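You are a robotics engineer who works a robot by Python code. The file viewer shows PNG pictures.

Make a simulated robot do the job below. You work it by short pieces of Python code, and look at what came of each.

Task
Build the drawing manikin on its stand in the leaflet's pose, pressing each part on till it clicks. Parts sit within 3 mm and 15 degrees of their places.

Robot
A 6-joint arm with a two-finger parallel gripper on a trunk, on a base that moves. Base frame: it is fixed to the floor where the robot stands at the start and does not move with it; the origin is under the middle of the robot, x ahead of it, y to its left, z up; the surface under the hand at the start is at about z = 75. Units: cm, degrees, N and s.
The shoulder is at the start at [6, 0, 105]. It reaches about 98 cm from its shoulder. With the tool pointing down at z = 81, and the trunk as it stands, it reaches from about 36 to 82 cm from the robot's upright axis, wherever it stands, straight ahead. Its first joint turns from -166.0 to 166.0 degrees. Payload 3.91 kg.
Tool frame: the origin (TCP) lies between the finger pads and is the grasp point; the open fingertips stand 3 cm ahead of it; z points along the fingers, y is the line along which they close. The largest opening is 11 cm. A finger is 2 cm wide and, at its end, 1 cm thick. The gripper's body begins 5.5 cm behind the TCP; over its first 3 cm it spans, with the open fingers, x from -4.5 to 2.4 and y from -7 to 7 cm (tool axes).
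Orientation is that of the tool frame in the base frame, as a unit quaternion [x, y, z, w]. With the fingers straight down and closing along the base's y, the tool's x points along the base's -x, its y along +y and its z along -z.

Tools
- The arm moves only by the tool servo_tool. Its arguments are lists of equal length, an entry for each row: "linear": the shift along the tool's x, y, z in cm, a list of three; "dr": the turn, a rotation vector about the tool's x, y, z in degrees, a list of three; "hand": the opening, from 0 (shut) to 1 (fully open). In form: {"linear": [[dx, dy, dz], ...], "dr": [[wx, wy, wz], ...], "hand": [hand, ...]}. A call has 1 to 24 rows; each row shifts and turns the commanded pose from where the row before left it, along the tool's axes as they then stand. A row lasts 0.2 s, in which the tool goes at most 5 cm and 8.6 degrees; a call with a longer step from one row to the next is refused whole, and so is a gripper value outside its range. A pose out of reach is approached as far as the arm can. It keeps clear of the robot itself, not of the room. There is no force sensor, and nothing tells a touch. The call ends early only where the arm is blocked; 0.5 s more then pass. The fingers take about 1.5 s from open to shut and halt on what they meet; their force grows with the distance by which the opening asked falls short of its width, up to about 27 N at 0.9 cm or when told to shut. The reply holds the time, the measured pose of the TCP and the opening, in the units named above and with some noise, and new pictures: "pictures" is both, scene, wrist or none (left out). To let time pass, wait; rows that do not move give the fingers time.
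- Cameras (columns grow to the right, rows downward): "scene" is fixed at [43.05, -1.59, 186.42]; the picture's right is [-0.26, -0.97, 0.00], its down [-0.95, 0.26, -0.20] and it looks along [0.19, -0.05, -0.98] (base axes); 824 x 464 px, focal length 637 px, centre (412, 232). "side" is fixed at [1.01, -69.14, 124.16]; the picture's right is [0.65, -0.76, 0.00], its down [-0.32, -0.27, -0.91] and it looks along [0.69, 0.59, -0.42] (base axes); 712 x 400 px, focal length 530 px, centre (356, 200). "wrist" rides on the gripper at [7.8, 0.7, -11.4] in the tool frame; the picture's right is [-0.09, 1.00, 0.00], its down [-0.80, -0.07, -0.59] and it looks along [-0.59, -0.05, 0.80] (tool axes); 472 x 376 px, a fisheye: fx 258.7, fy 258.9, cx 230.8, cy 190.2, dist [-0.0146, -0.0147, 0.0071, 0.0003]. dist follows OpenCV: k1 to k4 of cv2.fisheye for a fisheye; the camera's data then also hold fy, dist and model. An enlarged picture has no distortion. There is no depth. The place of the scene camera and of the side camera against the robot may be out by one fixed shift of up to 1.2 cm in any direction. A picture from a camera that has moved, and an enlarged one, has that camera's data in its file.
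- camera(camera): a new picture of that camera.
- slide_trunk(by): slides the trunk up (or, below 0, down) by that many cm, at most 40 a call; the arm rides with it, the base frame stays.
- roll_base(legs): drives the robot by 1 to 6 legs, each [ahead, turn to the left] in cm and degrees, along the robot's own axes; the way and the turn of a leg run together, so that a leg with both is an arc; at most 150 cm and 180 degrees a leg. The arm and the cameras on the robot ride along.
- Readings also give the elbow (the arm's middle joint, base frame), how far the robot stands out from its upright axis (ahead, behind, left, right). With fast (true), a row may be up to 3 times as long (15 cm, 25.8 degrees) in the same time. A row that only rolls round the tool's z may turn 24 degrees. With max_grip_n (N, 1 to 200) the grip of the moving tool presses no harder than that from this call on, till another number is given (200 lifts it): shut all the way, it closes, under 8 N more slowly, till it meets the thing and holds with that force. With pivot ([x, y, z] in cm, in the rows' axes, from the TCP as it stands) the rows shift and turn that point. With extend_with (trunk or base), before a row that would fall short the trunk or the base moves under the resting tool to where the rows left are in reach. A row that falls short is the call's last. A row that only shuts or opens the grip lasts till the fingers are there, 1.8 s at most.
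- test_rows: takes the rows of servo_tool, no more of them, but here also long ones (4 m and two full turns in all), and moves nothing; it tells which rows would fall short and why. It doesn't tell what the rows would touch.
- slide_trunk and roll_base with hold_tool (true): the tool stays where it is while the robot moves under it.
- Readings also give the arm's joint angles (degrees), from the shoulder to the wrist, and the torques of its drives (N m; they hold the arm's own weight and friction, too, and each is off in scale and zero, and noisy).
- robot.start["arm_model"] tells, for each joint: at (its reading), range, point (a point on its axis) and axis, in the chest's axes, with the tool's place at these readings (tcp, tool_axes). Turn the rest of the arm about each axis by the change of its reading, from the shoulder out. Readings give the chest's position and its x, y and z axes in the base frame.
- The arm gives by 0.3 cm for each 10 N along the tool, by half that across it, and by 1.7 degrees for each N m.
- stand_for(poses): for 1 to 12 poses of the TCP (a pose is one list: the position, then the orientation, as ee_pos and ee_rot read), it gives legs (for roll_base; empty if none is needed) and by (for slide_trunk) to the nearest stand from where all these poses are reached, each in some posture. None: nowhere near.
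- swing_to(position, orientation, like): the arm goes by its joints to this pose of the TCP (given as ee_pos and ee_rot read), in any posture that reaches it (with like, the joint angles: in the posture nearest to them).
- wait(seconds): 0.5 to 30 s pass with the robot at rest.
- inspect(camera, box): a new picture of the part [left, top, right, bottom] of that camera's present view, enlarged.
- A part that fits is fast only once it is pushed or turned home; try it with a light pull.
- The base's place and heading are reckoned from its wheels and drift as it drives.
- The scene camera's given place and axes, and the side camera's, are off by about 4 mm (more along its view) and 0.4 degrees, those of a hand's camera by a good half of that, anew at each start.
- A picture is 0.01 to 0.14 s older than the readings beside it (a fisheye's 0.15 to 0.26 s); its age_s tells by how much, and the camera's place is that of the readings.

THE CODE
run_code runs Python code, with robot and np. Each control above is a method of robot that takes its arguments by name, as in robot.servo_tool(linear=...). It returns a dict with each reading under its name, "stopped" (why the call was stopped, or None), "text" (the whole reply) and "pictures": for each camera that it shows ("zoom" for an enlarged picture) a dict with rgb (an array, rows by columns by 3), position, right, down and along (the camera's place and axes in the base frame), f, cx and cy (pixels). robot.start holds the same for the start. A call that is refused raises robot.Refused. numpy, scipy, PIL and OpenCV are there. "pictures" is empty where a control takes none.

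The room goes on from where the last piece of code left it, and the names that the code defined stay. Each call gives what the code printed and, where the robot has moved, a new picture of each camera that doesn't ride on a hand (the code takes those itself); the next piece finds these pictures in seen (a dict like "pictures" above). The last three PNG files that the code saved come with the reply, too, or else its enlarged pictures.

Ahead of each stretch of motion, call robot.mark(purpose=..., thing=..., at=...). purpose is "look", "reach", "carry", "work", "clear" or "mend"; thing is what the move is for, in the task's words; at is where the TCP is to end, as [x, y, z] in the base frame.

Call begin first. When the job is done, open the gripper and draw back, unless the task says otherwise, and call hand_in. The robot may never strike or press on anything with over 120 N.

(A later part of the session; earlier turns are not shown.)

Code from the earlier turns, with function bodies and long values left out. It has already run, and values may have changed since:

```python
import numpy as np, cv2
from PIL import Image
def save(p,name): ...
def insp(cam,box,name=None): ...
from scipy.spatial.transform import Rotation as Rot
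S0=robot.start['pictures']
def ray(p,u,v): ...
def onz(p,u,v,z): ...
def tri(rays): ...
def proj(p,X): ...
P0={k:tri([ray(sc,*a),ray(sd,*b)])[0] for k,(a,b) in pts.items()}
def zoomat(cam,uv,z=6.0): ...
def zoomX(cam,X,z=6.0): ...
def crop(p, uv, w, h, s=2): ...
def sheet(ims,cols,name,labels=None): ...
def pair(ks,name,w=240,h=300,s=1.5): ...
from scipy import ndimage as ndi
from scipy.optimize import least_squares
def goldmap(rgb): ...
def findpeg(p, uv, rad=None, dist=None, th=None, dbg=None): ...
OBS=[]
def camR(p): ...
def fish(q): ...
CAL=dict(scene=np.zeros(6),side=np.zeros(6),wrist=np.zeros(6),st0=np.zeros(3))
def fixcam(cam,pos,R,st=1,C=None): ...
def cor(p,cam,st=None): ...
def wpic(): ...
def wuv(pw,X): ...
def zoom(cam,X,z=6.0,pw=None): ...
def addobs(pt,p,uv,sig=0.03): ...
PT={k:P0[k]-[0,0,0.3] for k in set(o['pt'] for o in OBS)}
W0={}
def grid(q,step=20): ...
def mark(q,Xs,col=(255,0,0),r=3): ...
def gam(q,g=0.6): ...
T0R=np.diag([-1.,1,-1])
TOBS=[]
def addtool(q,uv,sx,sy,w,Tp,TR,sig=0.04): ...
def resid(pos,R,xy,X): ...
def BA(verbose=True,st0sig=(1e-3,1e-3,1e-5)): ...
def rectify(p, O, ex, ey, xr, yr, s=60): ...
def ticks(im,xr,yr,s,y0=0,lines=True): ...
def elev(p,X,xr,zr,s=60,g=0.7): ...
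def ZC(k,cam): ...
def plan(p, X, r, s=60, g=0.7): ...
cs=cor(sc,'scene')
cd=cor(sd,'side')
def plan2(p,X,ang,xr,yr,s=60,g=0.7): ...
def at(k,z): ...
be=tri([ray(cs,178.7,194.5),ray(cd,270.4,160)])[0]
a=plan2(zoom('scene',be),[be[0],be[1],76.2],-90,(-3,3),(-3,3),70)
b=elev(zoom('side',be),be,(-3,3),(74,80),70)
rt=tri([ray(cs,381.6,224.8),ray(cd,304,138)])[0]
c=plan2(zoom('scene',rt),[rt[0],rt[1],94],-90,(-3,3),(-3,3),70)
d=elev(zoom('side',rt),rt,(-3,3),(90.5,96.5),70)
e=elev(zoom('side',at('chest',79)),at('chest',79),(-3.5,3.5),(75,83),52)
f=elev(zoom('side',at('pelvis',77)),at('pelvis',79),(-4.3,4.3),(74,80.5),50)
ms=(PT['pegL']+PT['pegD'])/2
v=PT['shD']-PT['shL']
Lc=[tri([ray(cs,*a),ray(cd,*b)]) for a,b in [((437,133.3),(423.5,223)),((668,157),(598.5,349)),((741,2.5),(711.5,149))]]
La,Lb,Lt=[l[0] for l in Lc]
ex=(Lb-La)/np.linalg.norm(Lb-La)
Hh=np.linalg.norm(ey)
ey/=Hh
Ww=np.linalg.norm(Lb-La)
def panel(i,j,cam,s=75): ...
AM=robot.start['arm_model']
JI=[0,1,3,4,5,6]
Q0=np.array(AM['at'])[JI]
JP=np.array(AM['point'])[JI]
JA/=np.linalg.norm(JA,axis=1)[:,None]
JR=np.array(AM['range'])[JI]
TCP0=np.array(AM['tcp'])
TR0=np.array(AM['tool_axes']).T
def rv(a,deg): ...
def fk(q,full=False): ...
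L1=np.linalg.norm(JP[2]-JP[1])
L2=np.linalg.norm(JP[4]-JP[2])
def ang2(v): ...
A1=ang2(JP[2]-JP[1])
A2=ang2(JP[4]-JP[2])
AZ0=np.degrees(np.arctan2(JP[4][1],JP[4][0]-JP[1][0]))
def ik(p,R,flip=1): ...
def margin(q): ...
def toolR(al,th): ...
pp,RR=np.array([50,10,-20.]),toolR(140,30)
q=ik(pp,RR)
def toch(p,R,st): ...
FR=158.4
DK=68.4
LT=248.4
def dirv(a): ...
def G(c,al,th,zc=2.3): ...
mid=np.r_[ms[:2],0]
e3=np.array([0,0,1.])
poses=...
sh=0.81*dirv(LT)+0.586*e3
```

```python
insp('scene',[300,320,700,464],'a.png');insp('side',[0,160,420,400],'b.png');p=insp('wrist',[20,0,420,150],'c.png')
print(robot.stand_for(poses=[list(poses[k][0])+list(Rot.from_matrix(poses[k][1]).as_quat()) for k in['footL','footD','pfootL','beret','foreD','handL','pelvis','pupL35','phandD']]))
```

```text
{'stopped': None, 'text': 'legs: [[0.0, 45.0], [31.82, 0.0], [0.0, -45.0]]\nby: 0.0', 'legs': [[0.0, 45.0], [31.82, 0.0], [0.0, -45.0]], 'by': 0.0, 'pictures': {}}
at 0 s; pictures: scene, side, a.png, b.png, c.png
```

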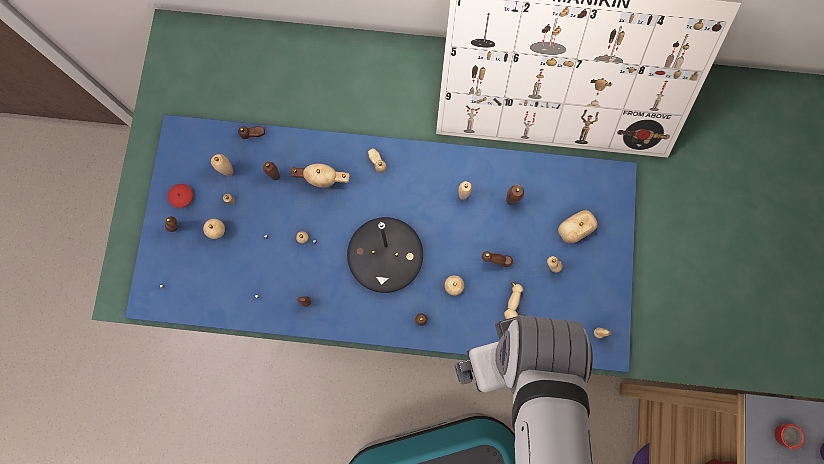

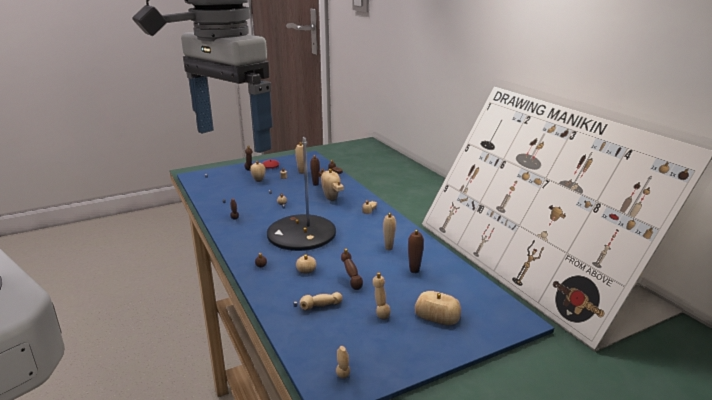

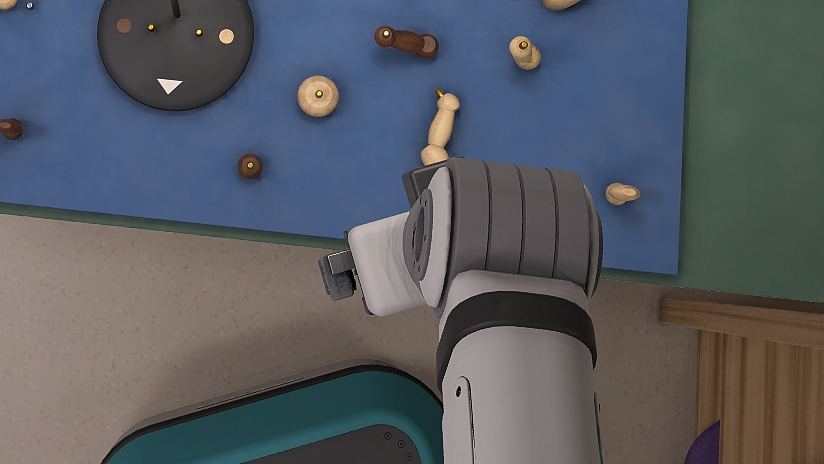

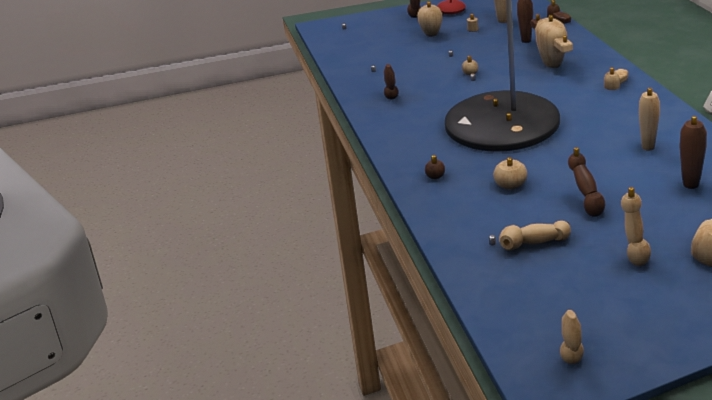

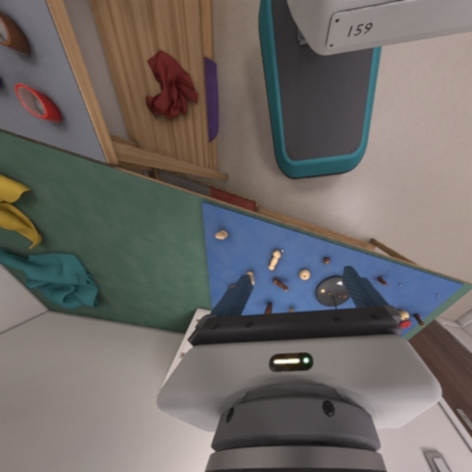

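```python
np.set_printoptions(precision=2,suppress=True,linewidth=170)
for x0 in(8.5,):
  for k,v in poses.items():
    print('%8s'%k,end=' ')
    for zt in(85,92,100):
        q=ik(*toch(*v,(x0,0,0,zt)));print(None if q is None else np.round(q).astype(int),end='   ')
    print()
```

```text
footL [  2  59  45 -10 101 158]   [  2  63  49 -10  94 160]   [  2  69  50 -10  87 161]   
   footD [ -5  61  42  27  70 -79]   [ -5  64  46  29  64 -83]   [ -5  70  47  30  58 -86]   
  pfootL [  2   9 130 -24  16  36]   [  2  18 133 -69   7  81]   [   2   30  134 -148   12  161]   
  pfootD [ -6  12 126 -38  23  65]   [ -6  20 129 -63  16  92]   [  -6   31  130 -109   15  139]   
   shinD [-14  32  89 -19  36  37]   [-14  37  92 -24  28  43]   [-14  44  94 -33  20  53]   
  thighL [-19  42  68 -12  53  35]   [-19  46  72 -14  45  38]   [-19  52  75 -16  37  41]   
  pshinD [-10  11 116 -35  47  88]   [-10  17 120 -42  38  98]   [-10  26 123 -55  30 113]   
  pshinL [ 10   3 126  20  27 -36]   [ 10  11 130  34  16 -50]   [  10   21  133   90    9 -107]   
   kneeD [ 16  -2 147  40  17 -63]   [  16   10  150  105   11 -129]   [  16   27  151  152   23 -177]   
  pelvis [ 47  27 102  26  44 -81]   [ 47  33 105  31  36 -87]   [ 47  41 106  39  29 -97]   
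 ppelvis [  0   0 108  -9  53  26]   [  0   4 116 -11  43  29]   [  0  10 122 -15  30  34]   
   chest [-10  46  64 -17  82 126]   [-10  49  68 -18  74 128]   [-10  55  70 -18  67 131]   
   beret [-25  48  64  -5  54  17]   [-25  52  67  -5  46  18]   [-25  59  68  -6  39  19]   
  pberet [ 4  3 78  1 84 -4]   [ 4  1 91  1 72 -4]   [  4   2 103   1  60  -4]   
   foreD None   None   None   
  pforeD [-14  25  55 -22 114 119]   [-14  23  69 -21 103 124]   [-14  23  81 -20  91 128]   
   foreL [  49   27  104   25   64 -131]   [  49   34  106   27   56 -136]   [  49   42  106   30   48 -141]   
  pforeL [ 25   7  80  25  94 -91]   [ 25   6  91  25  84 -96]   [  25    8  102   26   73 -101]   
   handL [  62   19  113   17   63 -140]   [  62   26  116   19   53 -144]   [  62   35  117   22   44 -148]   
  phandL [ 21  11  60  21 107 -82]   [ 21   7  76  20  95 -87]   [ 21   6  90  20  84 -91]   
  phandD [-11  31  30 -21 128 111]   [-11  22  56 -18 112 118]   [-11  19  73 -17  99 122]   
   pupL0 [   0  -17  142 -145   40 -154]   [   0   -9  149 -152   53 -143]   [   0    5  154 -157   71 -134]   
  pupL35 [ 25 -18 130  88  31 -41]   [ 25 -14 138 109  33 -65]   [ 25  -5 146 128  40 -89]
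at 0 s; pictures: none, as the robot has not moved
```

```python
robot.mark(purpose='reach',thing='light foot',at=[48.6,-14.1,105.5])
r=robot.roll_base(legs=[[8,0]]);print(r['text'])
r=robot.slide_trunk(by=-17,hold_tool=True);print(r['text'])
LAST=r
p=robot.camera(camera='wrist')['pictures']['wrist'];print(p['position'],np.round(p['right'],5).tolist(),np.round(p['along'],5).tolist())
```

```text
t: 1.4
ee_pos: [48.59, -14.03, 105.46]
ee_rot: [0.0, 1.0, 0.0, 0.0]
gripper_width: 10.99
joint angles: [22.1, 2.1, 0.0, 124.2, 0.0, 53.7, -22.1]
joint torques: [-0.71, -7.53, -0.14, -5.12, 0.03, 0.12, 0.09]
elbow: [19.11, -2.02, 144.82]
trunk travel left (down, up): [-47.5, 13.5]
robot x, y, heading: [8.11, 0.01, -0.1]
stands out: [46.2, 26.0, 26.3, 26.3]
chest position: [8.0, 0.13, 104.9]
chest axes: [[1.0, 0.0, -0.0005], [0.0, 1.0, 0.0], [0.0005, 0.0, 1.0]]
t: 4.5
ee_pos: [48.59, -14.01, 105.54]
ee_rot: [0.0, 1.0, 0.0, 0.0]
gripper_width: 10.99
joint angles: [22.1, -5.1, 0.0, 104.3, 0.0, 80.8, -22.1]
joint torques: [-0.82, -6.46, -0.19, -5.69, -0.01, -0.07, 0.1]
elbow: [13.72, -0.07, 128.28]
trunk travel left (down, up): [-30.5, 30.5]
robot x, y, heading: [8.0, 0.01, 0.3]
stands out: [45.6, 26.0, 26.3, 26.3]
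chest position: [7.95, -0.05, 87.95]
chest axes: [[1.0, 0.0, 0.0], [0.0, 1.0, 0.0], [0.0, 0.0, 1.0]]
[ 40.65 -13.31 117.05] [0.0866, 0.9962, 0.0005] [0.5915, -0.0511, -0.8047]
at 4 s; pictures: scene, side
```

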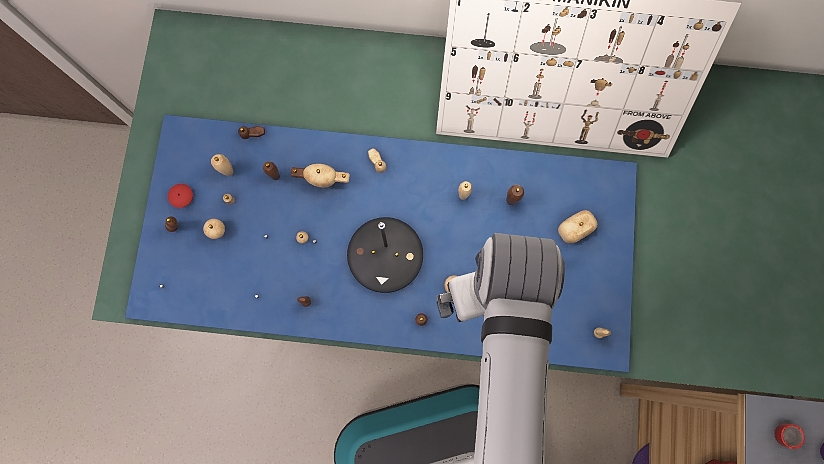

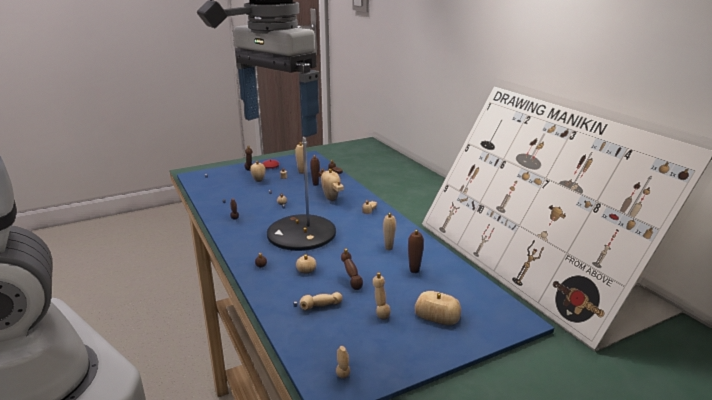

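```python
np.set_printoptions(precision=4,suppress=True,linewidth=170)
print(LAST['ee_rot'],LAST['ee_pos'])
SM=[]
for i in range(4):
    r=robot.wait(seconds=0.5);p=robot.camera(camera='wrist')['pictures']['wrist']
    print(r['ee_pos'],r['ee_rot'],r['gripper_width'],r['joint angles'],r['joint torques'],p['position'],p['right'],p['along']);SM.append((r,p))
LAST=r
```

```text
[0.0, 1.0, 0.0, 0.0] [48.59, -14.01, 105.54]
[48.6, -14.01, 105.5] [0.0, 1.0, 0.0, 0.0] 10.99 [22.1, -5.1, 0.0, 104.4, 0.0, 80.8, -22.1] [-0.64, -6.5, -0.24, -5.77, 0.0, 0.05, 0.11] [ 40.66 -13.31 117.01] [0.0866 0.9962 0.0006] [ 0.5912 -0.051  -0.8049]
[48.59, -14.01, 105.49] [0.0, 1.0, 0.0, 0.0] 10.99 [22.1, -5.1, 0.0, 104.4, 0.0, 80.7, -22.1] [-0.62, -6.47, -0.24, -5.97, 0.01, 0.09, 0.08] [ 40.66 -13.31 117.  ] [0.0866 0.9962 0.0006] [ 0.5911 -0.0509 -0.805 ]
[48.38, -13.95, 105.47] [0.0, 1.0, 0.0, 0.0] 10.99 [22.1, -5.1, 0.0, 104.4, 0.0, 80.7, -22.1] [-0.87, -6.57, -0.36, -5.8, 0.01, 0.03, 0.12] [ 40.66 -13.31 117.  ] [0.0866 0.9962 0.0006] [ 0.5912 -0.0509 -0.805 ]
[48.38, -13.95, 105.47] [0.0, 1.0, 0.0, 0.0] 10.99 [22.1, -5.1, 0.0, 104.4, 0.0, 80.7, -22.1] [-0.77, -6.43, -0.27, -5.71, 0.04, 0.06, 0.09] [ 40.66 -13.31 117.  ] [0.0866 0.9962 0.0006] [ 0.5912 -0.051  -0.805 ]
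at 6 s; pictures: scene, side
```

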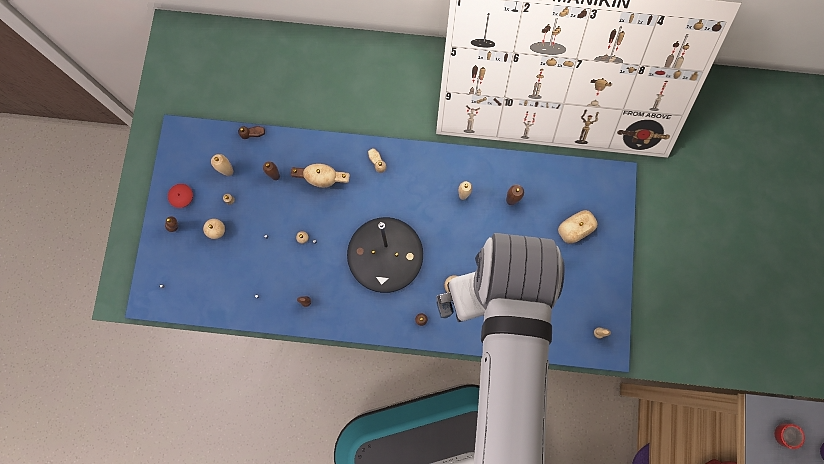

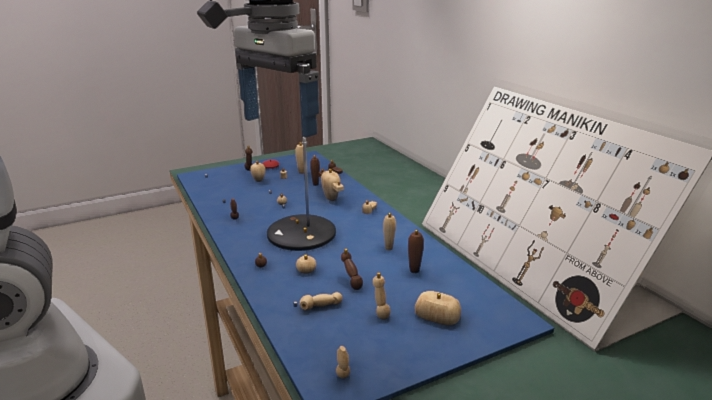

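```python
np.set_printoptions(precision=3,suppress=True,linewidth=170)
STATION=1
HR=T0R.T@camR(S0['wrist']);HP=np.array([7.84,0.72,-11.44])
def toolpose(pw=None):
    pw=pw or wpic();pos,R=pw['raw'];TR=R@HR.T;return pos-TR@HP,TR
for o in TOBS: o['Tp']=np.array(S0['wrist']['position'])-T0R@HP
CAL['fing']=np.r_[CAL['fing'][:3],0,0]
def BA(verbose=True,thr=0.07):
    names=sorted(set(o['pt'] for o in OBS));ix={n:i for i,n in enumerate(names)}
    def unpack(v): return dict(scene=v[0:6],side=v[6:12],wrist=v[12:18],st0=v[18:21],fing=v[21:26]),v[26:].reshape(-1,3)
    PP=np.array([PT[n] for n in names])
    v0=np.r_[CAL['scene'],CAL['side'],CAL['wrist'],CAL['st0'],CAL['fing'],PP.ravel()]
    AL=OBS+TOBS;n=len(OBS)
    pos=np.array([o['pos'] for o in AL]);RR=np.array([o['R'] for o in AL]);ci=np.array([['scene','side','wrist'].index(o['cam']) for o in AL]);s0=np.array([o['st']==0 for o in AL])
    d=np.array([[o['xy'][0],o['xy'][1],1] for o in AL]);d/=np.linalg.norm(d,axis=1)[:,None]
    e1=np.cross([0,1,0],d);e1/=np.linalg.norm(e1,axis=1)[:,None];e2=np.cross(d,e1);sig=np.array([o['sig'] for o in AL]);pi=np.array([ix[o['pt']] for o in OBS])
    Tp=np.array([o['Tp'] for o in TOBS]);TR=np.array([o['TR'] for o in TOBS]);sx=np.array([o['sx'] for o in TOBS]);sy=np.array([o['sy'] for o in TOBS]);ww=np.array([o['w'] for o in TOBS])
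    def f(v):
        C,P=unpack(v);cc=v[:18].reshape(3,6);dR=Rot.from_rotvec(cc[:,3:]).as_matrix()
        R2=RR@dR[ci];p2=pos+np.where((ci==2)[:,None],np.einsum('nij,nj->ni',RR,cc[ci,:3]),cc[ci,:3])
        Rz=Rot.from_rotvec([0,0,C['st0'][2]]).as_matrix();t=np.r_[C['st0'][:2],0];m=s0&(ci==2)
        p2[m]=p2[m]@Rz.T+t;R2[m]=Rz@R2[m]
        F=C['fing'];XT=Tp+np.einsum('nij,nj->ni',TR,np.c_[sx*F[0]+F[3],sy*(ww/2+F[2])+F[4],np.full(len(sx),F[1])]);XT[s0[n:]]=XT[s0[n:]]@Rz.T+t
        q=np.einsum('nji,nj->ni',R2,np.r_[P[pi],XT]-p2)
        r=np.c_[(q*e1).sum(1),(q*e2).sum(1)]/sig[:,None]
        return np.concatenate([r.ravel(),(C['scene'][:3]-C['side'][:3])/0.6,(C['scene'][:3]+C['side'][:3])/2/1.2,C['scene'][3:]/0.006,C['side'][3:]/0.006,C['wrist'][:3]/0.2,C['wrist'][3:]/0.0035,C['st0']/np.array([0.3,0.3,0.005]),(F-[0.97,3,0,0,0])/0.05,(P-PP).ravel()/30])
    s=least_squares(f,v0,loss='soft_l1',f_scale=2.0,x_scale='jac')
    C,P=unpack(s.x);CAL.update({k:v.copy() for k,v in C.items()})
    for nm in names: PT[nm]=P[ix[nm]].copy()
    r=f(s.x);E=r[:2*len(AL)].reshape(-1,2)*sig[:,None]
    if verbose:
        for k in('scene','side','wrist'): print(k,CAL[k][:3],np.degrees(CAL[k][3:]),'rms',np.sqrt(np.mean(E[:n][ci[:n]==['scene','side','wrist'].index(k)]**2)).round(3))
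        print('st0',CAL['st0'][:2],np.degrees(CAL['st0'][2]).round(3),'fing',CAL['fing'])
        for i,o in enumerate(AL):
            if np.hypot(*E[i])>thr: print('  ',i,o.get('pt','tool'),o['cam'],E[i])
    return E
def look(names,cam='wrist',name='a.png',gate=0.6,sig=None,add=True,quiet=False):
    pw=wpic() if cam=='wrist' else None;dbg=[];lab=[];out={}
    for k in names:
        X=PT[k]
        if cam=='wrist':
            uv=wuv(pw,X)
            if not(8<uv[0]<464 and 8<uv[1]<222): continue
        p=zoom(cam,X,pw=pw);dd=(X-p['position'])@p['along'];uv=proj(p,X)
        if dd<2 or not(0<uv[0]<p['rgb'].shape[1] and 0<uv[1]<p['rgb'].shape[0]): continue
        n0=len(dbg);r=findpeg(p,uv,rad=(0.7+gate)*p['f']/dd,dist=dd,dbg=dbg)
        if r is None: continue
        e=(r[0]-uv)*dd/p['f'];ok=np.hypot(*e)<gate and r[2][0]>0.44 and 0.19<r[1]<0.75 and r[2][0]<0.72
        lab.append(k+(' ok' if ok else ' NO'))
        if not quiet: print(k,cam,'d=%.0f'%dd,e,round(r[1],2),r[2],ok)
        if ok:
            out[k]=(p,r[0])
            if add: addobs(k,p,r[0],sig or (0.02+0.0005*dd if cam=='wrist' else 0.025))
    if dbg and name: sheet(dbg,min(8,len(dbg)),name,lab)
    return out
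look(list(PT));BA();print(toolpose())
```

```text
thighD wrist d=43 [ 0.106 -0.005] 0.36 [0.513 0.797] True
shinL wrist d=45 [ 0.083 -0.032] 0.34 [0.499 0.79 ] True
pegD wrist d=45 [ 0.028 -0.071] 0.31 [0.515 0.745] True
foreD wrist d=47 [ 0.21  -0.116] 0.36 [0.472 0.943] True
upD wrist d=39 [ 0.053 -0.051] 0.23 [0.485 0.564] True
pelvis wrist d=42 [0.147 0.051] 0.39 [0.574 0.806] True
head wrist d=48 [ 0.155 -0.116] 0.36 [0.498 0.878] True
kneeD wrist d=37 [0.031 0.015] 0.2 [0.457 0.546] True
foreL wrist d=36 [0.101 0.05 ] 0.34 [0.559 0.729] True
pegL wrist d=44 [ 0.037 -0.049] 0.31 [0.518 0.725] True
waist wrist d=39 [ 0.026 -0.066] 0.25 [0.495 0.595] True
scene [ 0.638 -0.384 -1.099] [-0.08   0.206  0.245] rms 0.006
side [ 0.716 -0.226 -0.046] [ 0.048 -0.433  0.066] rms 0.003
wrist [-0.006  0.037 -0.407] [-0.107  0.008  0.062] rms 0.015
st0 [-0.04 -0.1 ] 0.153 fing [ 0.964  3.015  0.034 -0.008  0.   ]
(array([ 48.489, -14.012, 105.551]), array([[-1.   , -0.003, -0.001],
       [-0.003,  1.   , -0.   ],
       [ 0.001, -0.   , -1.   ]]))
at 6 s; pictures: a.png
```

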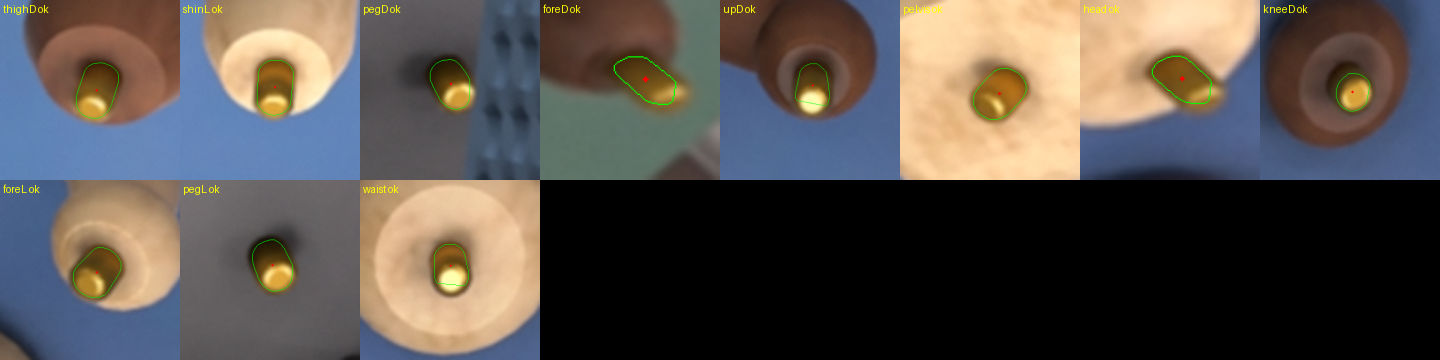

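```python
from scipy.optimize import minimize
PEG=[(0,0.285),(0.6,0.285),(0.7,0.245),(0.78,0.16)]
def rings(prof,n=48,sx=1,sy=1):
    a=np.linspace(0,2*np.pi,n,endpoint=False)
    return np.concatenate([np.c_[r*sx*np.cos(a),r*sy*np.sin(a),np.full(n,z)] for z,r in prof])
def projN(p,X):
    q=X-p['position'];w=q@p['along'];return np.c_[p['cx']+p['f']*(q@p['right'])/w,p['cy']+p['f']*(q@p['down'])/w]
def outline(p,X,n=120):
    uv=projN(p,X);h=cv2.convexHull(uv.astype(np.float32))[:,0].astype(float);h=np.r_[h,h[:1]]
    L=np.r_[0,np.cumsum(np.linalg.norm(np.diff(h,axis=0),axis=1))];t=np.linspace(0,L[-1],n,endpoint=False)
    c=np.c_[np.interp(t,L,h[:,0]),np.interp(t,L,h[:,1])];tg=np.roll(c,-1,0)-np.roll(c,1,0);tg/=np.linalg.norm(tg,axis=1)[:,None]+1e-9
    nn=np.c_[tg[:,1],-tg[:,0]];nn*=np.sign(((c-c.mean(0))*nn).sum(1))[:,None]
    return c,nn
def prep(p):
    if 'g' not in p: p['g']=ndi.gaussian_filter(((p['rgb']/255.)**0.6).astype(np.float32),(0.7,0.7,0))
    return p['g']
def samp(g,c):
    return np.stack([ndi.map_coordinates(g[...,i],[c[:,1]-0.5,c[:,0]-0.5],order=1,mode='nearest') for i in range(3)],1)
def escore(g,c,nn,w=1.0):
    d=np.linalg.norm(samp(g,c+w*nn)-samp(g,c-w*nn),axis=1);return np.mean(np.sqrt(d+0.01))
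def axR(ax):
    ax=np.asarray(ax,float)/np.linalg.norm(ax);return Rot.align_vectors([ax],[[0,0,1]])[0].as_matrix()
def refinepeg(p,X,uv,ax=(0,0,1),dbg=None):
    M=X+(rings(PEG)-[0,0,0.34])@axR(ax).T;c,nn=outline(p,M,80);u0=proj(p,X);s=p['f']/((X-p['position'])@p['along']);g=prep(p)
    w=max(1.0,0.025*s);best=max(((escore(g,c+uv-u0+np.array([a,b])*s,nn,w),a,b) for a in np.arange(-0.12,0.121,0.03) for b in np.arange(-0.12,0.121,0.03)))
    x0=uv-u0+np.array(best[1:])*s
    r=minimize(lambda x:-escore(g,c+x,nn,w),x0,method='Nelder-Mead',options=dict(xatol=0.02,fatol=1e-6,initial_simplex=x0+np.array([[0,0],[0.02*s,0],[0,0.02*s]])))
    if dbg is not None:
        q=crop(p,u0+r.x,int(1.5*s),int(1.5*s),180/int(1.5*s));k=q['f']/p['f'];im=gam(q,0.7)['rgb'].copy()
        for a in ((c+r.x-[p['cx'],p['cy']])*k+[q['cx'],q['cy']])[::2]: cv2.circle(im,(int(a[0]),int(a[1])),0,(0,255,0),-1)
        dbg.append(im)
    return u0+r.x,-r.fun
def seepeg(p,X,gate=0.5,ax=(0,0,1),dbg=None):
    dd=(X-p['position'])@p['along'];uv=proj(p,X)
    if dd<2 or not(0<uv[0]<p['rgb'].shape[1] and 0<uv[1]<p['rgb'].shape[0]): return None
    r=findpeg(p,uv,rad=(0.7+gate)*p['f']/dd,dist=dd)
    if r is None or not(r[2][0]>0.42 and 0.18<r[1]<0.9 and np.hypot(*(r[0]-uv))*dd/p['f']<gate): return None
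    u,sco=refinepeg(p,X,r[0],ax,dbg)
    return u,(u-uv)*dd/p['f'],(u-r[0])*dd/p['f'],sco,dd
def look(names,cam='wrist',name='a.png',gate=0.5,sig=None,add=True,quiet=False):
    pw=wpic() if cam=='wrist' else None;dbg=[];lab=[];out={}
    for k in names:
        X=PT[k]
        if cam=='wrist':
            uv=wuv(pw,X)
            if not(8<uv[0]<464 and 8<uv[1]<222): continue
        p=zoom(cam,X,pw=pw);r=seepeg(p,X,gate,dbg=dbg)
        if r is None: continue
        lab.append(k);out[k]=(p,r[0])
        if not quiet: print(k,cam,'d=%.0f'%r[4],'off',r[1],'vs colour',r[2],round(r[3],2))
        if add: addobs(k,p,r[0],sig or (0.015+0.0005*r[4] if cam=='wrist' else 0.02))
    if dbg and name: sheet(dbg,min(8,len(dbg)),name,lab)
    return out
OBS=[];dbg=[];lab=[]
for k in list(PT):
    for cam in('scene','side'):
        p=ZC(k,cam);r=seepeg(p,PT[k],dbg=dbg)
        if r: addobs(k,p,r[0],0.02);lab.append(k)
sheet(dbg,8,'b.png',lab)
for k in W0:
    p=dict(W0[k]);p['position'],R=fixcam('wrist',*p['raw'],0);p['right'],p['down'],p['along']=R.T
    r=seepeg(p,PT[k])
    if r: addobs(k,p,r[0],0.04)
look(list(PT));E=BA()
```

```text
thighD wrist d=43 off [0.008 0.014] vs colour [0.001 0.003] 0.41
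shinL wrist d=45 off [-0.011  0.016] vs colour [-0.002  0.019] 0.59
pegD wrist d=44 off [-0.014 -0.005] vs colour [ 0.002 -0.006] 0.46
foreD wrist d=47 off [ 0.017 -0.015] vs colour [-0.003 -0.015] 0.4
upD wrist d=39 off [-0.012 -0.049] vs colour [-0.001 -0.011] 0.44
pelvis wrist d=42 off [0.008 0.029] vs colour [-0.007  0.016] 0.53
head wrist d=47 off [0.04  0.015] vs colour [0.034 0.022] 0.58
kneeD wrist d=37 off [-0.047 -0.042] vs colour [-0.058 -0.083] 0.41
foreL wrist d=36 off [-0.007  0.022] vs colour [-0.008  0.014] 0.53
pegL wrist d=44 off [-0.022 -0.021] vs colour [-0.009 -0.021] 0.48
waist wrist d=39 off [-0.007  0.031] vs colour [-0.001  0.064] 0.51
scene [ 0.482 -0.553 -1.078] [-0.004  0.107  0.214] rms 0.007
side [ 0.588 -0.372  0.049] [ 0.02  -0.419  0.069] rms 0.005
wrist [ 0.003  0.036 -0.402] [-0.103 -0.023  0.064] rms 0.013
st0 [-0.061 -0.12 ] 0.169 fing [ 0.963  3.015  0.034 -0.008 -0.   ]
at 6 s; pictures: b.png, a.png
```

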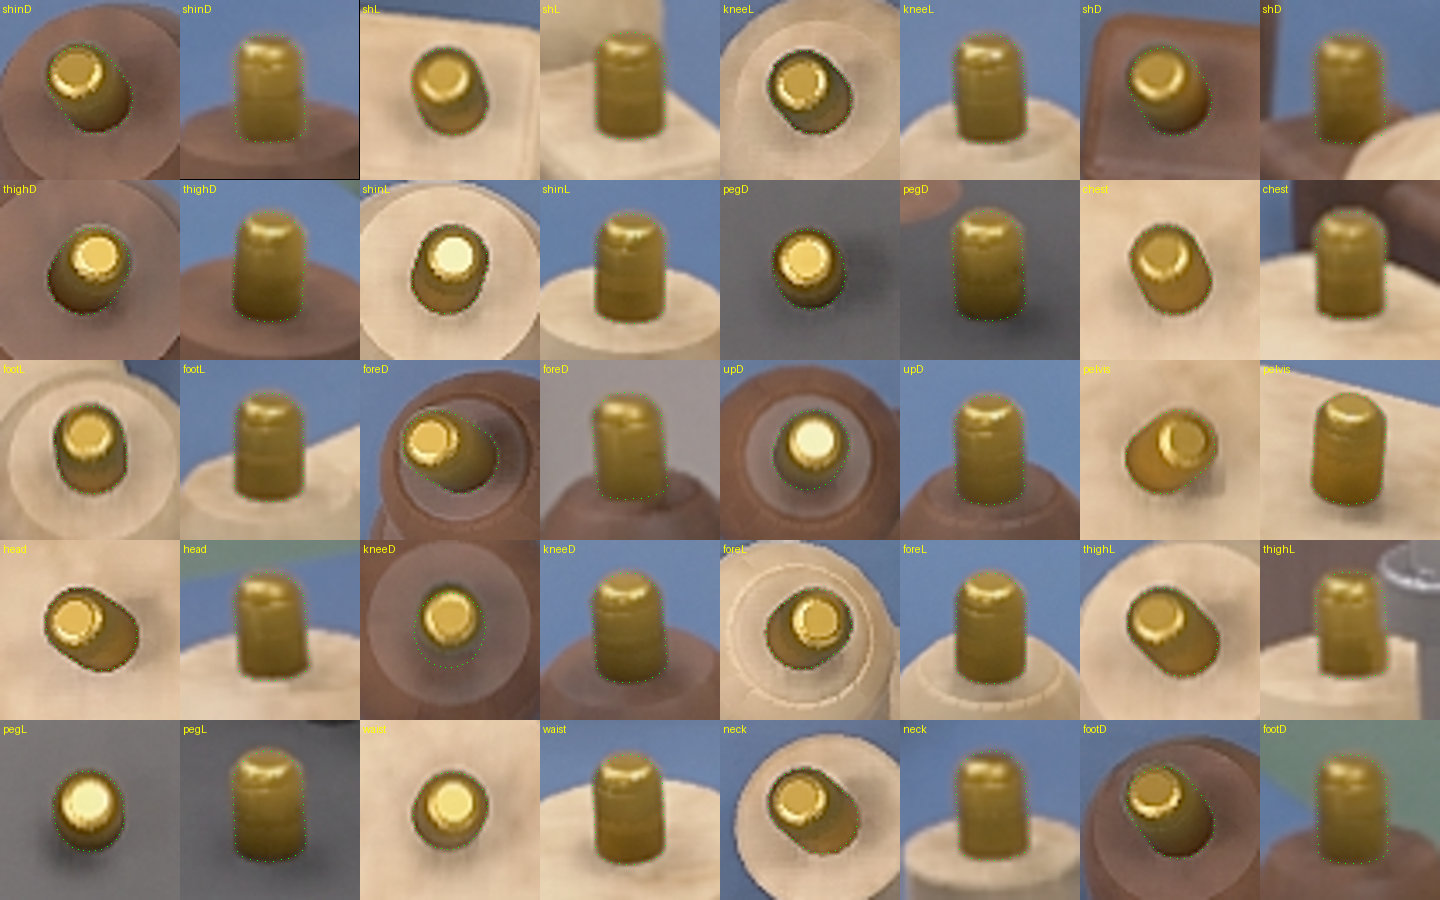

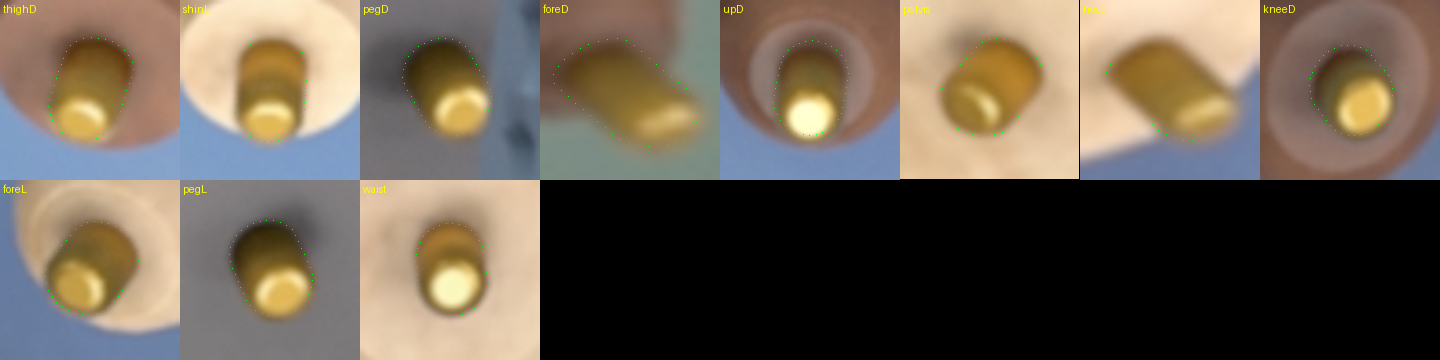

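```python
from scipy.spatial import cKDTree
from scipy.spatial.transform import Slerp
ZM=PT['footL'][2]-2.15;print('ZM',ZM)
I3=np.eye(3)
def gboxes(w):
    B=[]
    for s in(1,-1):
        B.append(('tip',np.array([0,s*(w/2+0.5),1.8]),I3,np.array([1,0.5,1.2])))
        B.append(('finger',np.array([0,s*(w/2+0.8),-2.45]),I3,np.array([1.05,0.8,3.05])))
    B.append(('body',np.array([-1.05,0,-7.0]),I3,np.array([3.45,max(5.8,w/2+1.6),1.5])))
    B.append(('body2',np.array([-0.9,0,-9.7]),I3,np.array([3.6,5.8,1.2])))
    B.append(('cam',HP-1.7*HR[:,2],HR,np.array([1.7,1.7,1.7])))
    B.append(('camarm',np.array([5.5,0.5,-12.8]),I3,np.array([3,0.9,0.8])))
    return B
def corners(c,R,h): return c+(np.array([[a,b,d] for a in(-1,1) for b in(-1,1) for d in(-1,1)])*h)@R.T
def drawbox(p,im,Cn,col=(0,255,0)):
    uv=projN(p,Cn)
    for i in range(8):
        for b in(1,2,4):
            if not i&b: cv2.line(im,tuple(int(v) for v in uv[i]),tuple(int(v) for v in uv[i|b]),col,1)
Tp,TR=toolpose()
p=zoom('side',Tp+[-2,0,6],2.8);im=gam(p,0.7)['rgb'].copy()
for n,c,R,h in gboxes(11): drawbox(p,im,corners(c,R,h)@TR.T+Tp)
Image.fromarray(im).resize((1424,800),Image.BICUBIC).save('a.png')
p=zoom('scene',Tp+[-10,4,20],2.0);save(p,'b.png')
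p=zoom('scene',P0['upL']);save(p,'c.png');UPL0={'scene':p,'side':zoom('side',P0['upL']),'wrist':zoom('wrist',P0['upL'])}
```

```text
ZM 75.73733695028376
at 6 s; pictures: a.png, b.png, c.png
```

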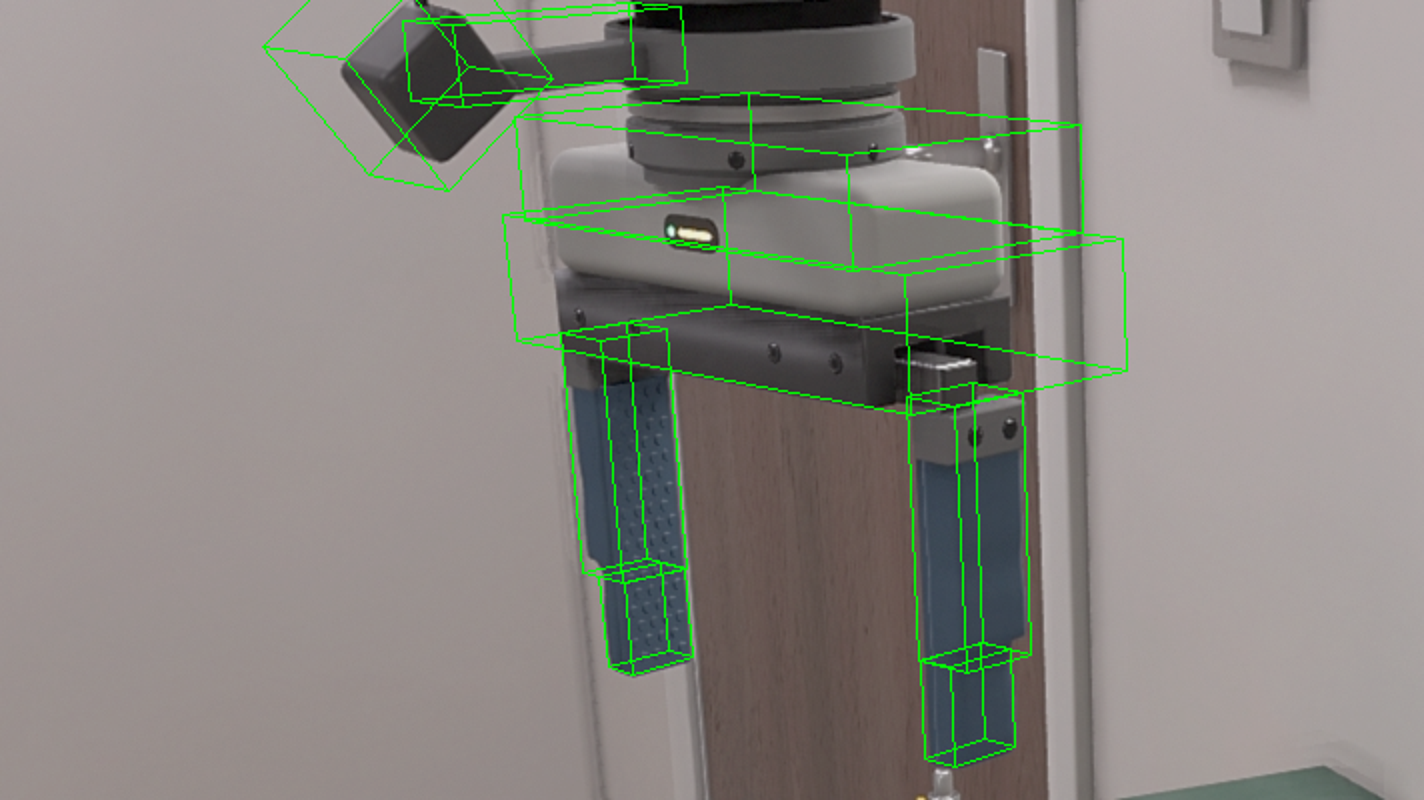

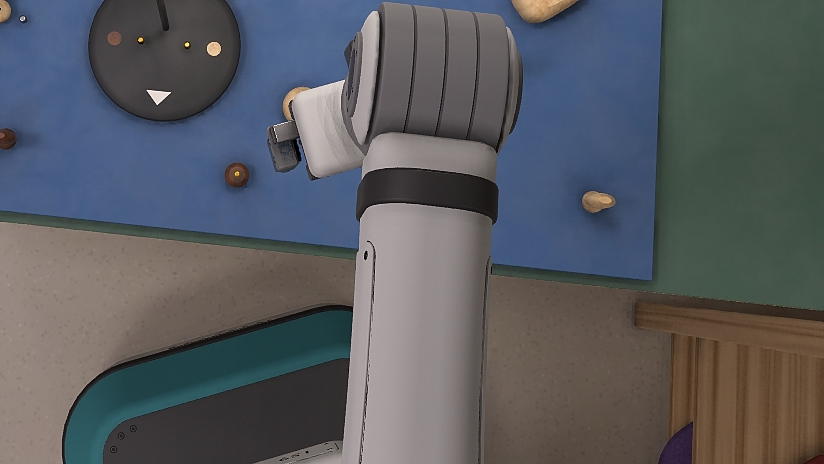

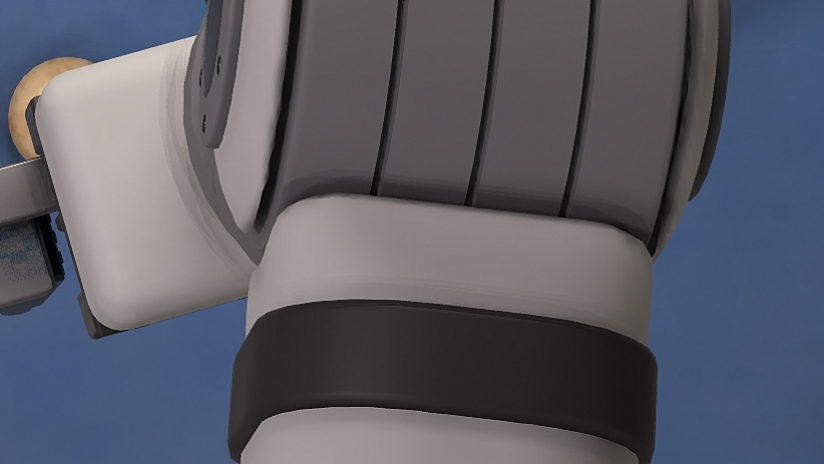

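```python
def gboxes(w):
    B=[]
    for s in(1,-1):
        B.append(('tip',np.array([0,s*(w/2+0.5),1.8]),I3,np.array([1,0.5,1.2])))
        B.append(('finger',np.array([0,s*(w/2+0.8),-2.45]),I3,np.array([1.05,0.8,3.05])))
    B.append(('body',np.array([-1.05,0,-7.0]),I3,np.array([3.45,max(5.8,w/2+1.6),1.5])))
    B.append(('body2',np.array([-0.9,0,-9.7]),I3,np.array([3.6,5.8,1.2])))
    B.append(('cam',HP-1.0*HR[:,2],HR,np.array([1.5,1.5,1.6])))
    B.append(('camarm',np.array([5.5,0.5,-12.4]),I3,np.array([3,0.9,0.9])))
    return B
def dens(prof,step=0.25):
    z=np.array([a for a,b in prof]);r=np.array([b for a,b in prof]);zz=np.linspace(z[0],z[-1],max(2,int((z[-1]-z[0])/step)+1));return [(a,np.interp(a,z,r)) for a in zz]
def ell(h,r,rf): 
    c=h/2/np.sqrt(1-(rf/r)**2);return [(z,r*np.sqrt(1-((z-h/2)/c)**2)) for z in np.linspace(0,h,9)]
def solid(prof,n=20,sx=1,sy=1): return rings(dens(prof),n,sx,sy)
def peg(x,z,y=0): return solid(PEG,8)+[x,y,z]
def boxc(lo,hi,st=0.3): 
    g=np.stack(np.meshgrid(*[np.linspace(a,b,max(2,int((b-a)/st)+1)) for a,b in zip(lo,hi)]),-1).reshape(-1,3);return g[(np.isclose(g,lo)|np.isclose(g,hi)).any(1)]
PROF=dict(foot=[(0,1.0),(1.0,1.0),(1.4,0.9),(1.8,0.65)],shin=[(0,0.7),(4.15,1.12),(5.5,1.08),(6.4,0.8)],knee=ell(1.6,1.03,0.65),thigh=[(0,0.77),(4.5,1.32),(6.1,1.28),(7.0,0.9)],
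 waist=ell(2.2,1.7,1.08),neck=[(0,0.82),(1.6,0.75)],head=[(0,0.75),(1.0,1.27),(2.1,1.62),(2.8,1.7),(3.5,1.45),(4.0,0.95),(4.2,0.5)],beret=[(0,1.5),(0.25,2.05),(0.65,2.2),(1.1,1.6),(1.45,0.3)],
 ball=ell(2.0,1.04,0.68),tball=ell(1.5,0.9,0.55),pelvis=[(0,0.92),(0.5,1),(1.5,1),(2.4,0.88),(3.0,0.66)],chest=[(0,0.45),(2,0.78),(3.8,1),(5,0.95),(5.7,0.65),(6,0.3)],palm=[(1.3,0.55),(2.2,0.9),(3.0,1),(3.7,0.85),(4.4,0.42)])
HT=dict(foot=1.8,shin=6.4,knee=1.6,thigh=7.0,waist=2.2,neck=1.6,head=4.2,pelvis=3.0,chest=6.0,up=4.5,fore=6.0,beret=1.45,hand=4.4)
def limb(dx,h):
    a=np.array([0,0,1.0]);b=np.array([dx,0,h-0.75]);L=np.linalg.norm(b-a)
    return np.r_[solid(PROF['ball']),solid(PROF['tball'])+[dx,0,h-1.5],solid([(0.8,0.62),(L/2,0.88 if dx>2 else 0.8),(L-0.6,0.62)])@axR(b-a).T+a,peg(dx,h)]
def sup(prof,a,b,e=3.5,n=48):
    t=np.linspace(0,2*np.pi,n,endpoint=False);x=np.sign(np.cos(t))*np.abs(np.cos(t))**(2/e);y=np.sign(np.sin(t))*np.abs(np.sin(t))**(2/e)
    return np.concatenate([np.c_[a*r*x,b*r*y,np.full(n,z)] for z,r in prof])
CLOUD={k:np.r_[solid(PROF[k]),peg(0,HT[k])] for k in('shin','knee','thigh','waist','neck','head')}
CLOUD['foot']=np.r_[solid(PROF['foot']),peg(0,1.8),boxc([0.8,-0.7,0],[3.5,0.7,1.1]),boxc([1.9,-0.97,0],[2.6,0.97,1.1])]
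CLOUD['beret']=np.r_[solid(PROF['beret'],36),peg(0,1.3)]
CLOUD['pelvis']=np.r_[sup(dens(PROF['pelvis']),3.45,2.15),peg(0,3)]
CLOUD['chest']=np.r_[solid(PROF['chest'],36,2.95,1.95),peg(0,6),peg(4.2,4.7),peg(-4.2,4.7),boxc([-5.05,-0.85,3.7],[5.05,0.85,4.7])]
CLOUD['up']=limb(3.83,4.5);CLOUD['fore']=limb(1.55,6.0);CLOUD['hand']=np.r_[solid(PROF['tball']),solid(PROF['palm'],20,1.17,0.66)]
def kind(k): return k[:-1] if k[-1] in 'LD' else k
def Rz(a): return rv([0,0,1],a)
PART={}
def setpart(k,xy,yaw=0,z=None): PART[k]=(np.array([xy[0],xy[1],ZM if z is None else z]),Rz(yaw))
def refresh():
    global ZM
    for k,yaw in dict(footL=15.9,footD=-98.7,shinL=0,shinD=0,kneeL=0,kneeD=0,thighL=0,thighD=0,pelvis=-73.9,waist=0,chest=68.5,neck=0,head=0).items():
        if k not in MOVED: setpart(k,PT[k],yaw,PT[k][2]-0.34-HT[kind(k)])
    for k,yaw,dx in[('upD',68.5,3.83),('foreD',248.5,1.55),('foreL',68.5,1.55)]:
        if k not in MOVED: setpart(k,PT[k]-dx*dirv(yaw),yaw,PT[k][2]-0.34-HT[kind(k)])
MOVED=set();refresh()
setpart('beret',(82.05,29.6));setpart('handD',(57.9,12.5),68.5);setpart('handL',(39.45,-34.05),68.5)
PART['upL']=(np.array([45.3,-23.2,ZM+1.0]),np.c_[dirv(-62),[0,0,-1],dirv(28)])
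def fixedobs():
    m=(PT['pegL']+PT['pegD'])/2;zt=m[2]-0.34;v=PT['pegD']-PT['pegL'];a=np.degrees(np.arctan2(v[1],v[0]));rod=m+1.4*dirv(a-90);rod[2]=zt;c=m+0.25*dirv(a-90);c[2]=zt
    O={'rod':np.r_[solid([(0,0.3),(17.7,0.3)],10),solid([(16.4,0.5),(16.8,0.5)],14)]+rod,'stand':np.concatenate([rings([(0,r)],int(r*18)+1) for r in np.arange(0.2,6.55,0.35)])+c,'pegs':np.r_[peg(0,-0.34)+PT['pegL'],peg(0,-0.34)+PT['pegD']]}
    O['leaflet']=np.array([La+ex*a+ey*b for a in np.arange(0,42.1,1) for b in np.arange(0,30.1,1)])
    O['pins']=np.concatenate([peg(0,0)+onz(cs,*uv,ZM+0.6)-[0,0,0.6] for uv in[(265.7,236.3),(314.4,241.4),(161.7,286),(256.8,296.3)]]+[peg(0,0)+tri([ray(cd,295.3,304),ray(cs,505,324)])[0]*[1,1,0]+[0,0,ZM]])
    return O
def obstacles(skip=()):
    O=fixedobs()
    for k,(p,R) in PART.items(): O[k]=CLOUD[kind(k)]@R.T+p
    O={k:v for k,v in O.items() if k not in skip}
    return np.concatenate(list(O.values())),np.concatenate([[k]*len(v) for k,v in O.items()])
def segd(X,a,b):
    t=np.clip((X-a)@(b-a)/((b-a)@(b-a)),0,1);return np.linalg.norm(X-a-t[:,None]*(b-a),axis=1)
def station(): return (8.0,0.0,0.0,LAST['chest position'][2])
def clear(p,R,w,OB,held=None,st=None):
    X,nm=OB;st=st or station();out={}
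    def put(tag,d,names=None):
        i=np.argmin(d);out[tag]=min(out.get(tag,(1e9,'')),(float(d[i]),names[i] if names is not None else 'mat'))
    Q=(X-p)@R;near=np.linalg.norm(Q-[0,0,-7],axis=1)<22;Qn,nn=Q[near],nm[near]
    for n,c,Rb,h in gboxes(w):
        if len(Qn):
            d=np.abs((Qn-c)@Rb)-h;put(n,np.linalg.norm(np.maximum(d,0),axis=1)+np.minimum(d.max(1),0),nn)
        put(n,(corners(c,Rb,h)@R.T+p)[:,2]-ZM)
    put('wrist',segd(Q,np.array([0,0,-14.5]),np.array([0,0,-20.5]))-4.3,nm);put('wrist',np.linalg.norm(Q-[0,0,-20.5],axis=1)-6,nm)
    q=ik(*toch(p,R,st))
    if q is not None:
        P=fk(q,True)[2]+[st[0],st[1],st[3]]
        put('arm',np.minimum(segd(X,P[3],P[4])-4.5,np.minimum(segd(X,P[2],P[3])-6,segd(X,P[1],P[2])-6.5)),nm)
    if held is not None:
        H=held@R.T+p;m=np.linalg.norm(X-H.mean(0),axis=1)<12
        if m.any(): put('held',cKDTree(H).query(X[m])[0],nm[m])
        put('held',H[:,2]-ZM)
    return out,q
def check(path,skip=(),held=None,show=True,st=None):
    OB=obstacles(skip);best={};qs=[]
    for i in range(len(path)):
        subs=[path[i]]
        if i: subs.append(((path[i][0]+path[i-1][0])/2,Slerp([0,1],Rot.from_matrix([path[i-1][1],path[i][1]]))(0.5).as_matrix(),max(path[i][2],path[i-1][2])))
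        for j,(p,R,w) in enumerate(subs):
            o,q=clear(p,R,w,OB,held,st)
            if j==0: qs.append(q)
            for t,v in o.items():
                if v[0]<best.get(t,(1e9,))[0]: best[t]=(v[0],str(v[1]),i)
    if show:
        print('clear:',{t:(round(v[0],2),v[1],v[2]) for t,v in best.items() if v[0]<5},'rows',len(path)-1)
        if any(q is None for q in qs): print('  OUT OF REACH rows',[i for i,q in enumerate(qs) if q is None])
        else:
            qs=np.array(qs);print('  q min',qs.min(0).round().astype(int),'max',qs.max(0).round().astype(int),'end',qs[-1].round().astype(int),'max step',np.abs(np.diff(qs,axis=0)).max(0).round().astype(int) if len(qs)>1 else '')
    return best
def alth(R):
    x,z=R[:,0],R[:,2];y=R[:,1];al=np.degrees(np.arctan2(y[1],y[0]))+90;u=dirv(al);return al%360,np.degrees(np.arctan2(-z@u,-z[2]))
def sstep(s,a,b): t=np.clip((s-a)/(b-a),0,1);return t*t*(3-2*t)
def lstep(s,a,b,e=0.15):
    t=np.clip((s-a)/(b-a),0,1);v=1/(1-e);return np.where(t<e,v*t*t/(2*e),np.where(t>1-e,1-v*(1-t)**2/(2*e),v*(t-e/2)))
from scipy.interpolate import BSpline
def mkpath(ctrl,Ra,Rb,wa,wb,turn=None,rot=(0.0,1.0),grip=(0.1,0.8),off=(0,0,3),vmax=4.5,wmax=8.0,v0=1.2,v1=1.0,acc=1.3):
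    # ctrl: control points of the fingertip centre (off, in tool axes); turn: change of the lean's azimuth in degrees, None = shortest turn
    ctrl=np.array(ctrl,float);n=len(ctrl);k=min(3,n-1);t=np.r_[[0]*k,np.linspace(0,1,n-k+1),[1]*k];u=np.linspace(0,1,600);C=BSpline(t,ctrl,k)(u)
    s=np.r_[0,np.cumsum(np.linalg.norm(np.diff(C,axis=0),axis=1))];s=s/s[-1] if s[-1]>1e-6 else u
    f=lstep(s,*rot)
    if turn is None: Rs=Slerp([0,1],Rot.from_matrix([Ra,Rb]))(f).as_matrix()
    else:
        Rb0=Rz(-turn)@Rb;Rs=Rot.from_rotvec(np.outer(f,[0,0,np.radians(turn)])).as_matrix()@Slerp([0,1],Rot.from_matrix([Ra,Rb0]))(f).as_matrix()
    P=C-Rs@np.array(off,float);W=wa+(wb-wa)*sstep(s,*grip)
    dp=np.linalg.norm(np.diff(P,axis=0),axis=1);dc=np.linalg.norm(np.diff(C,axis=0),axis=1);da=np.degrees((Rot.from_matrix(Rs[:-1]).inv()*Rot.from_matrix(Rs[1:])).magnitude());L=np.cumsum(np.maximum(dp,dc))
    v=np.minimum(vmax,np.minimum(np.sqrt(v0**2+2*acc*L),np.sqrt(v1**2+2*acc*(L[-1]-L))))
    T=np.r_[0,np.cumsum(np.maximum(np.maximum(dp,dc)/v,da/wmax)+1e-9)];N=max(1,int(np.ceil(T[-1])));ii=np.searchsorted(T,np.linspace(0,T[-1],N+1)[:-1]).tolist()+[599]
    return [(P[i],Rs[i],float(W[i])) for i in ii]
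def torows(path):
    lin=[];dr=[];h=[]
    for (p0,R0,_),(p1,R1,w) in zip(path[:-1],path[1:]):
        lin.append((R0.T@(p1-p0)).round(4).tolist());dr.append(np.degrees(Rot.from_matrix(R0.T@R1).as_rotvec()).round(4).tolist());h.append(float(np.clip(w/11.0,0,1)))
    return lin,dr,h
WCMD=11.0
def run(path,**kw):
    global LAST,WCMD
    lin,dr,h=torows(path);n=len(lin);parts=int(np.ceil(n/24));cuts=np.linspace(0,n,parts+1).round().astype(int)
    for a,b in zip(cuts[:-1],cuts[1:]):
        r=robot.servo_tool(linear=lin[a:b],dr=dr[a:b],hand=h[a:b],**kw);LAST=r;WCMD=h[b-1]*11
        if r['stopped']: print('STOPPED',r['stopped'],r['text']);break
    p,R=toolpose();print('t',r['t'],'at',p,'err',p-path[-1][0],'ang',np.degrees(Rot.from_matrix(R@path[-1][1].T).as_rotvec()).round(2),'w',r['gripper_width'],'chest z',r['chest position'][2],'q',np.array(r['joint angles'])[JI],'tau',np.array(r['joint torques'])[JI])
    return r
def tip(p,R): return p+3*R[:,2]
def footgrasp(k,phi):
    b,Rp=PART[k];hd=np.degrees(np.arctan2(Rp[1,0],Rp[0,0]));R=toolR(hd+phi,27);return b+0.2*dirv(hd+phi)+0.63*e3,R
g,Rg=footgrasp('footL',4);p,R=toolpose();t0=tip(p,R)
path=mkpath([t0,t0+[10,0,0],g+[-2,-3,22],g-9*Rg[:,2],g-4*Rg[:,2]],R,Rg,11,3.4,turn=alth(Rg)[0]-alth(R)[0],rot=(0,0.97))
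check(path);print(robot.test_rows(**dict(zip(('linear','dr','hand'),[x[:24] for x in torows(path)])))['text'])
check(mkpath([g-4*Rg[:,2],g],Rg,Rg,3.4,3.4))
```

```text
clear: {'tip': (2.72, 'footL', 23), 'finger': (3.21, 'chest', 23), 'arm': (0.93, 'rod', 23)} rows 23
  OUT OF REACH rows [21, 22]
would fall short: row 21 (row 21: joint 5 at its end (1 is at the shoulder); short by 1.9 cm and 5.0 degrees; another posture of the arm reaches the last pose; with extend_with the robot looks for a place from which the rows are in reach)
clear: {'tip': (0.19, 'mat', 3), 'finger': (1.32, 'footL', 3), 'body': (3.4, 'chest', 3), 'arm': (1.66, 'rod', 0)} rows 3
  q min [  1  62  27 -10 100 158] max [  2  67  43 -10 111 159] end [  2  62  43 -10 100 159] max step [0 2 6 0 4 1]
at 6 s; pictures: scene, side
```

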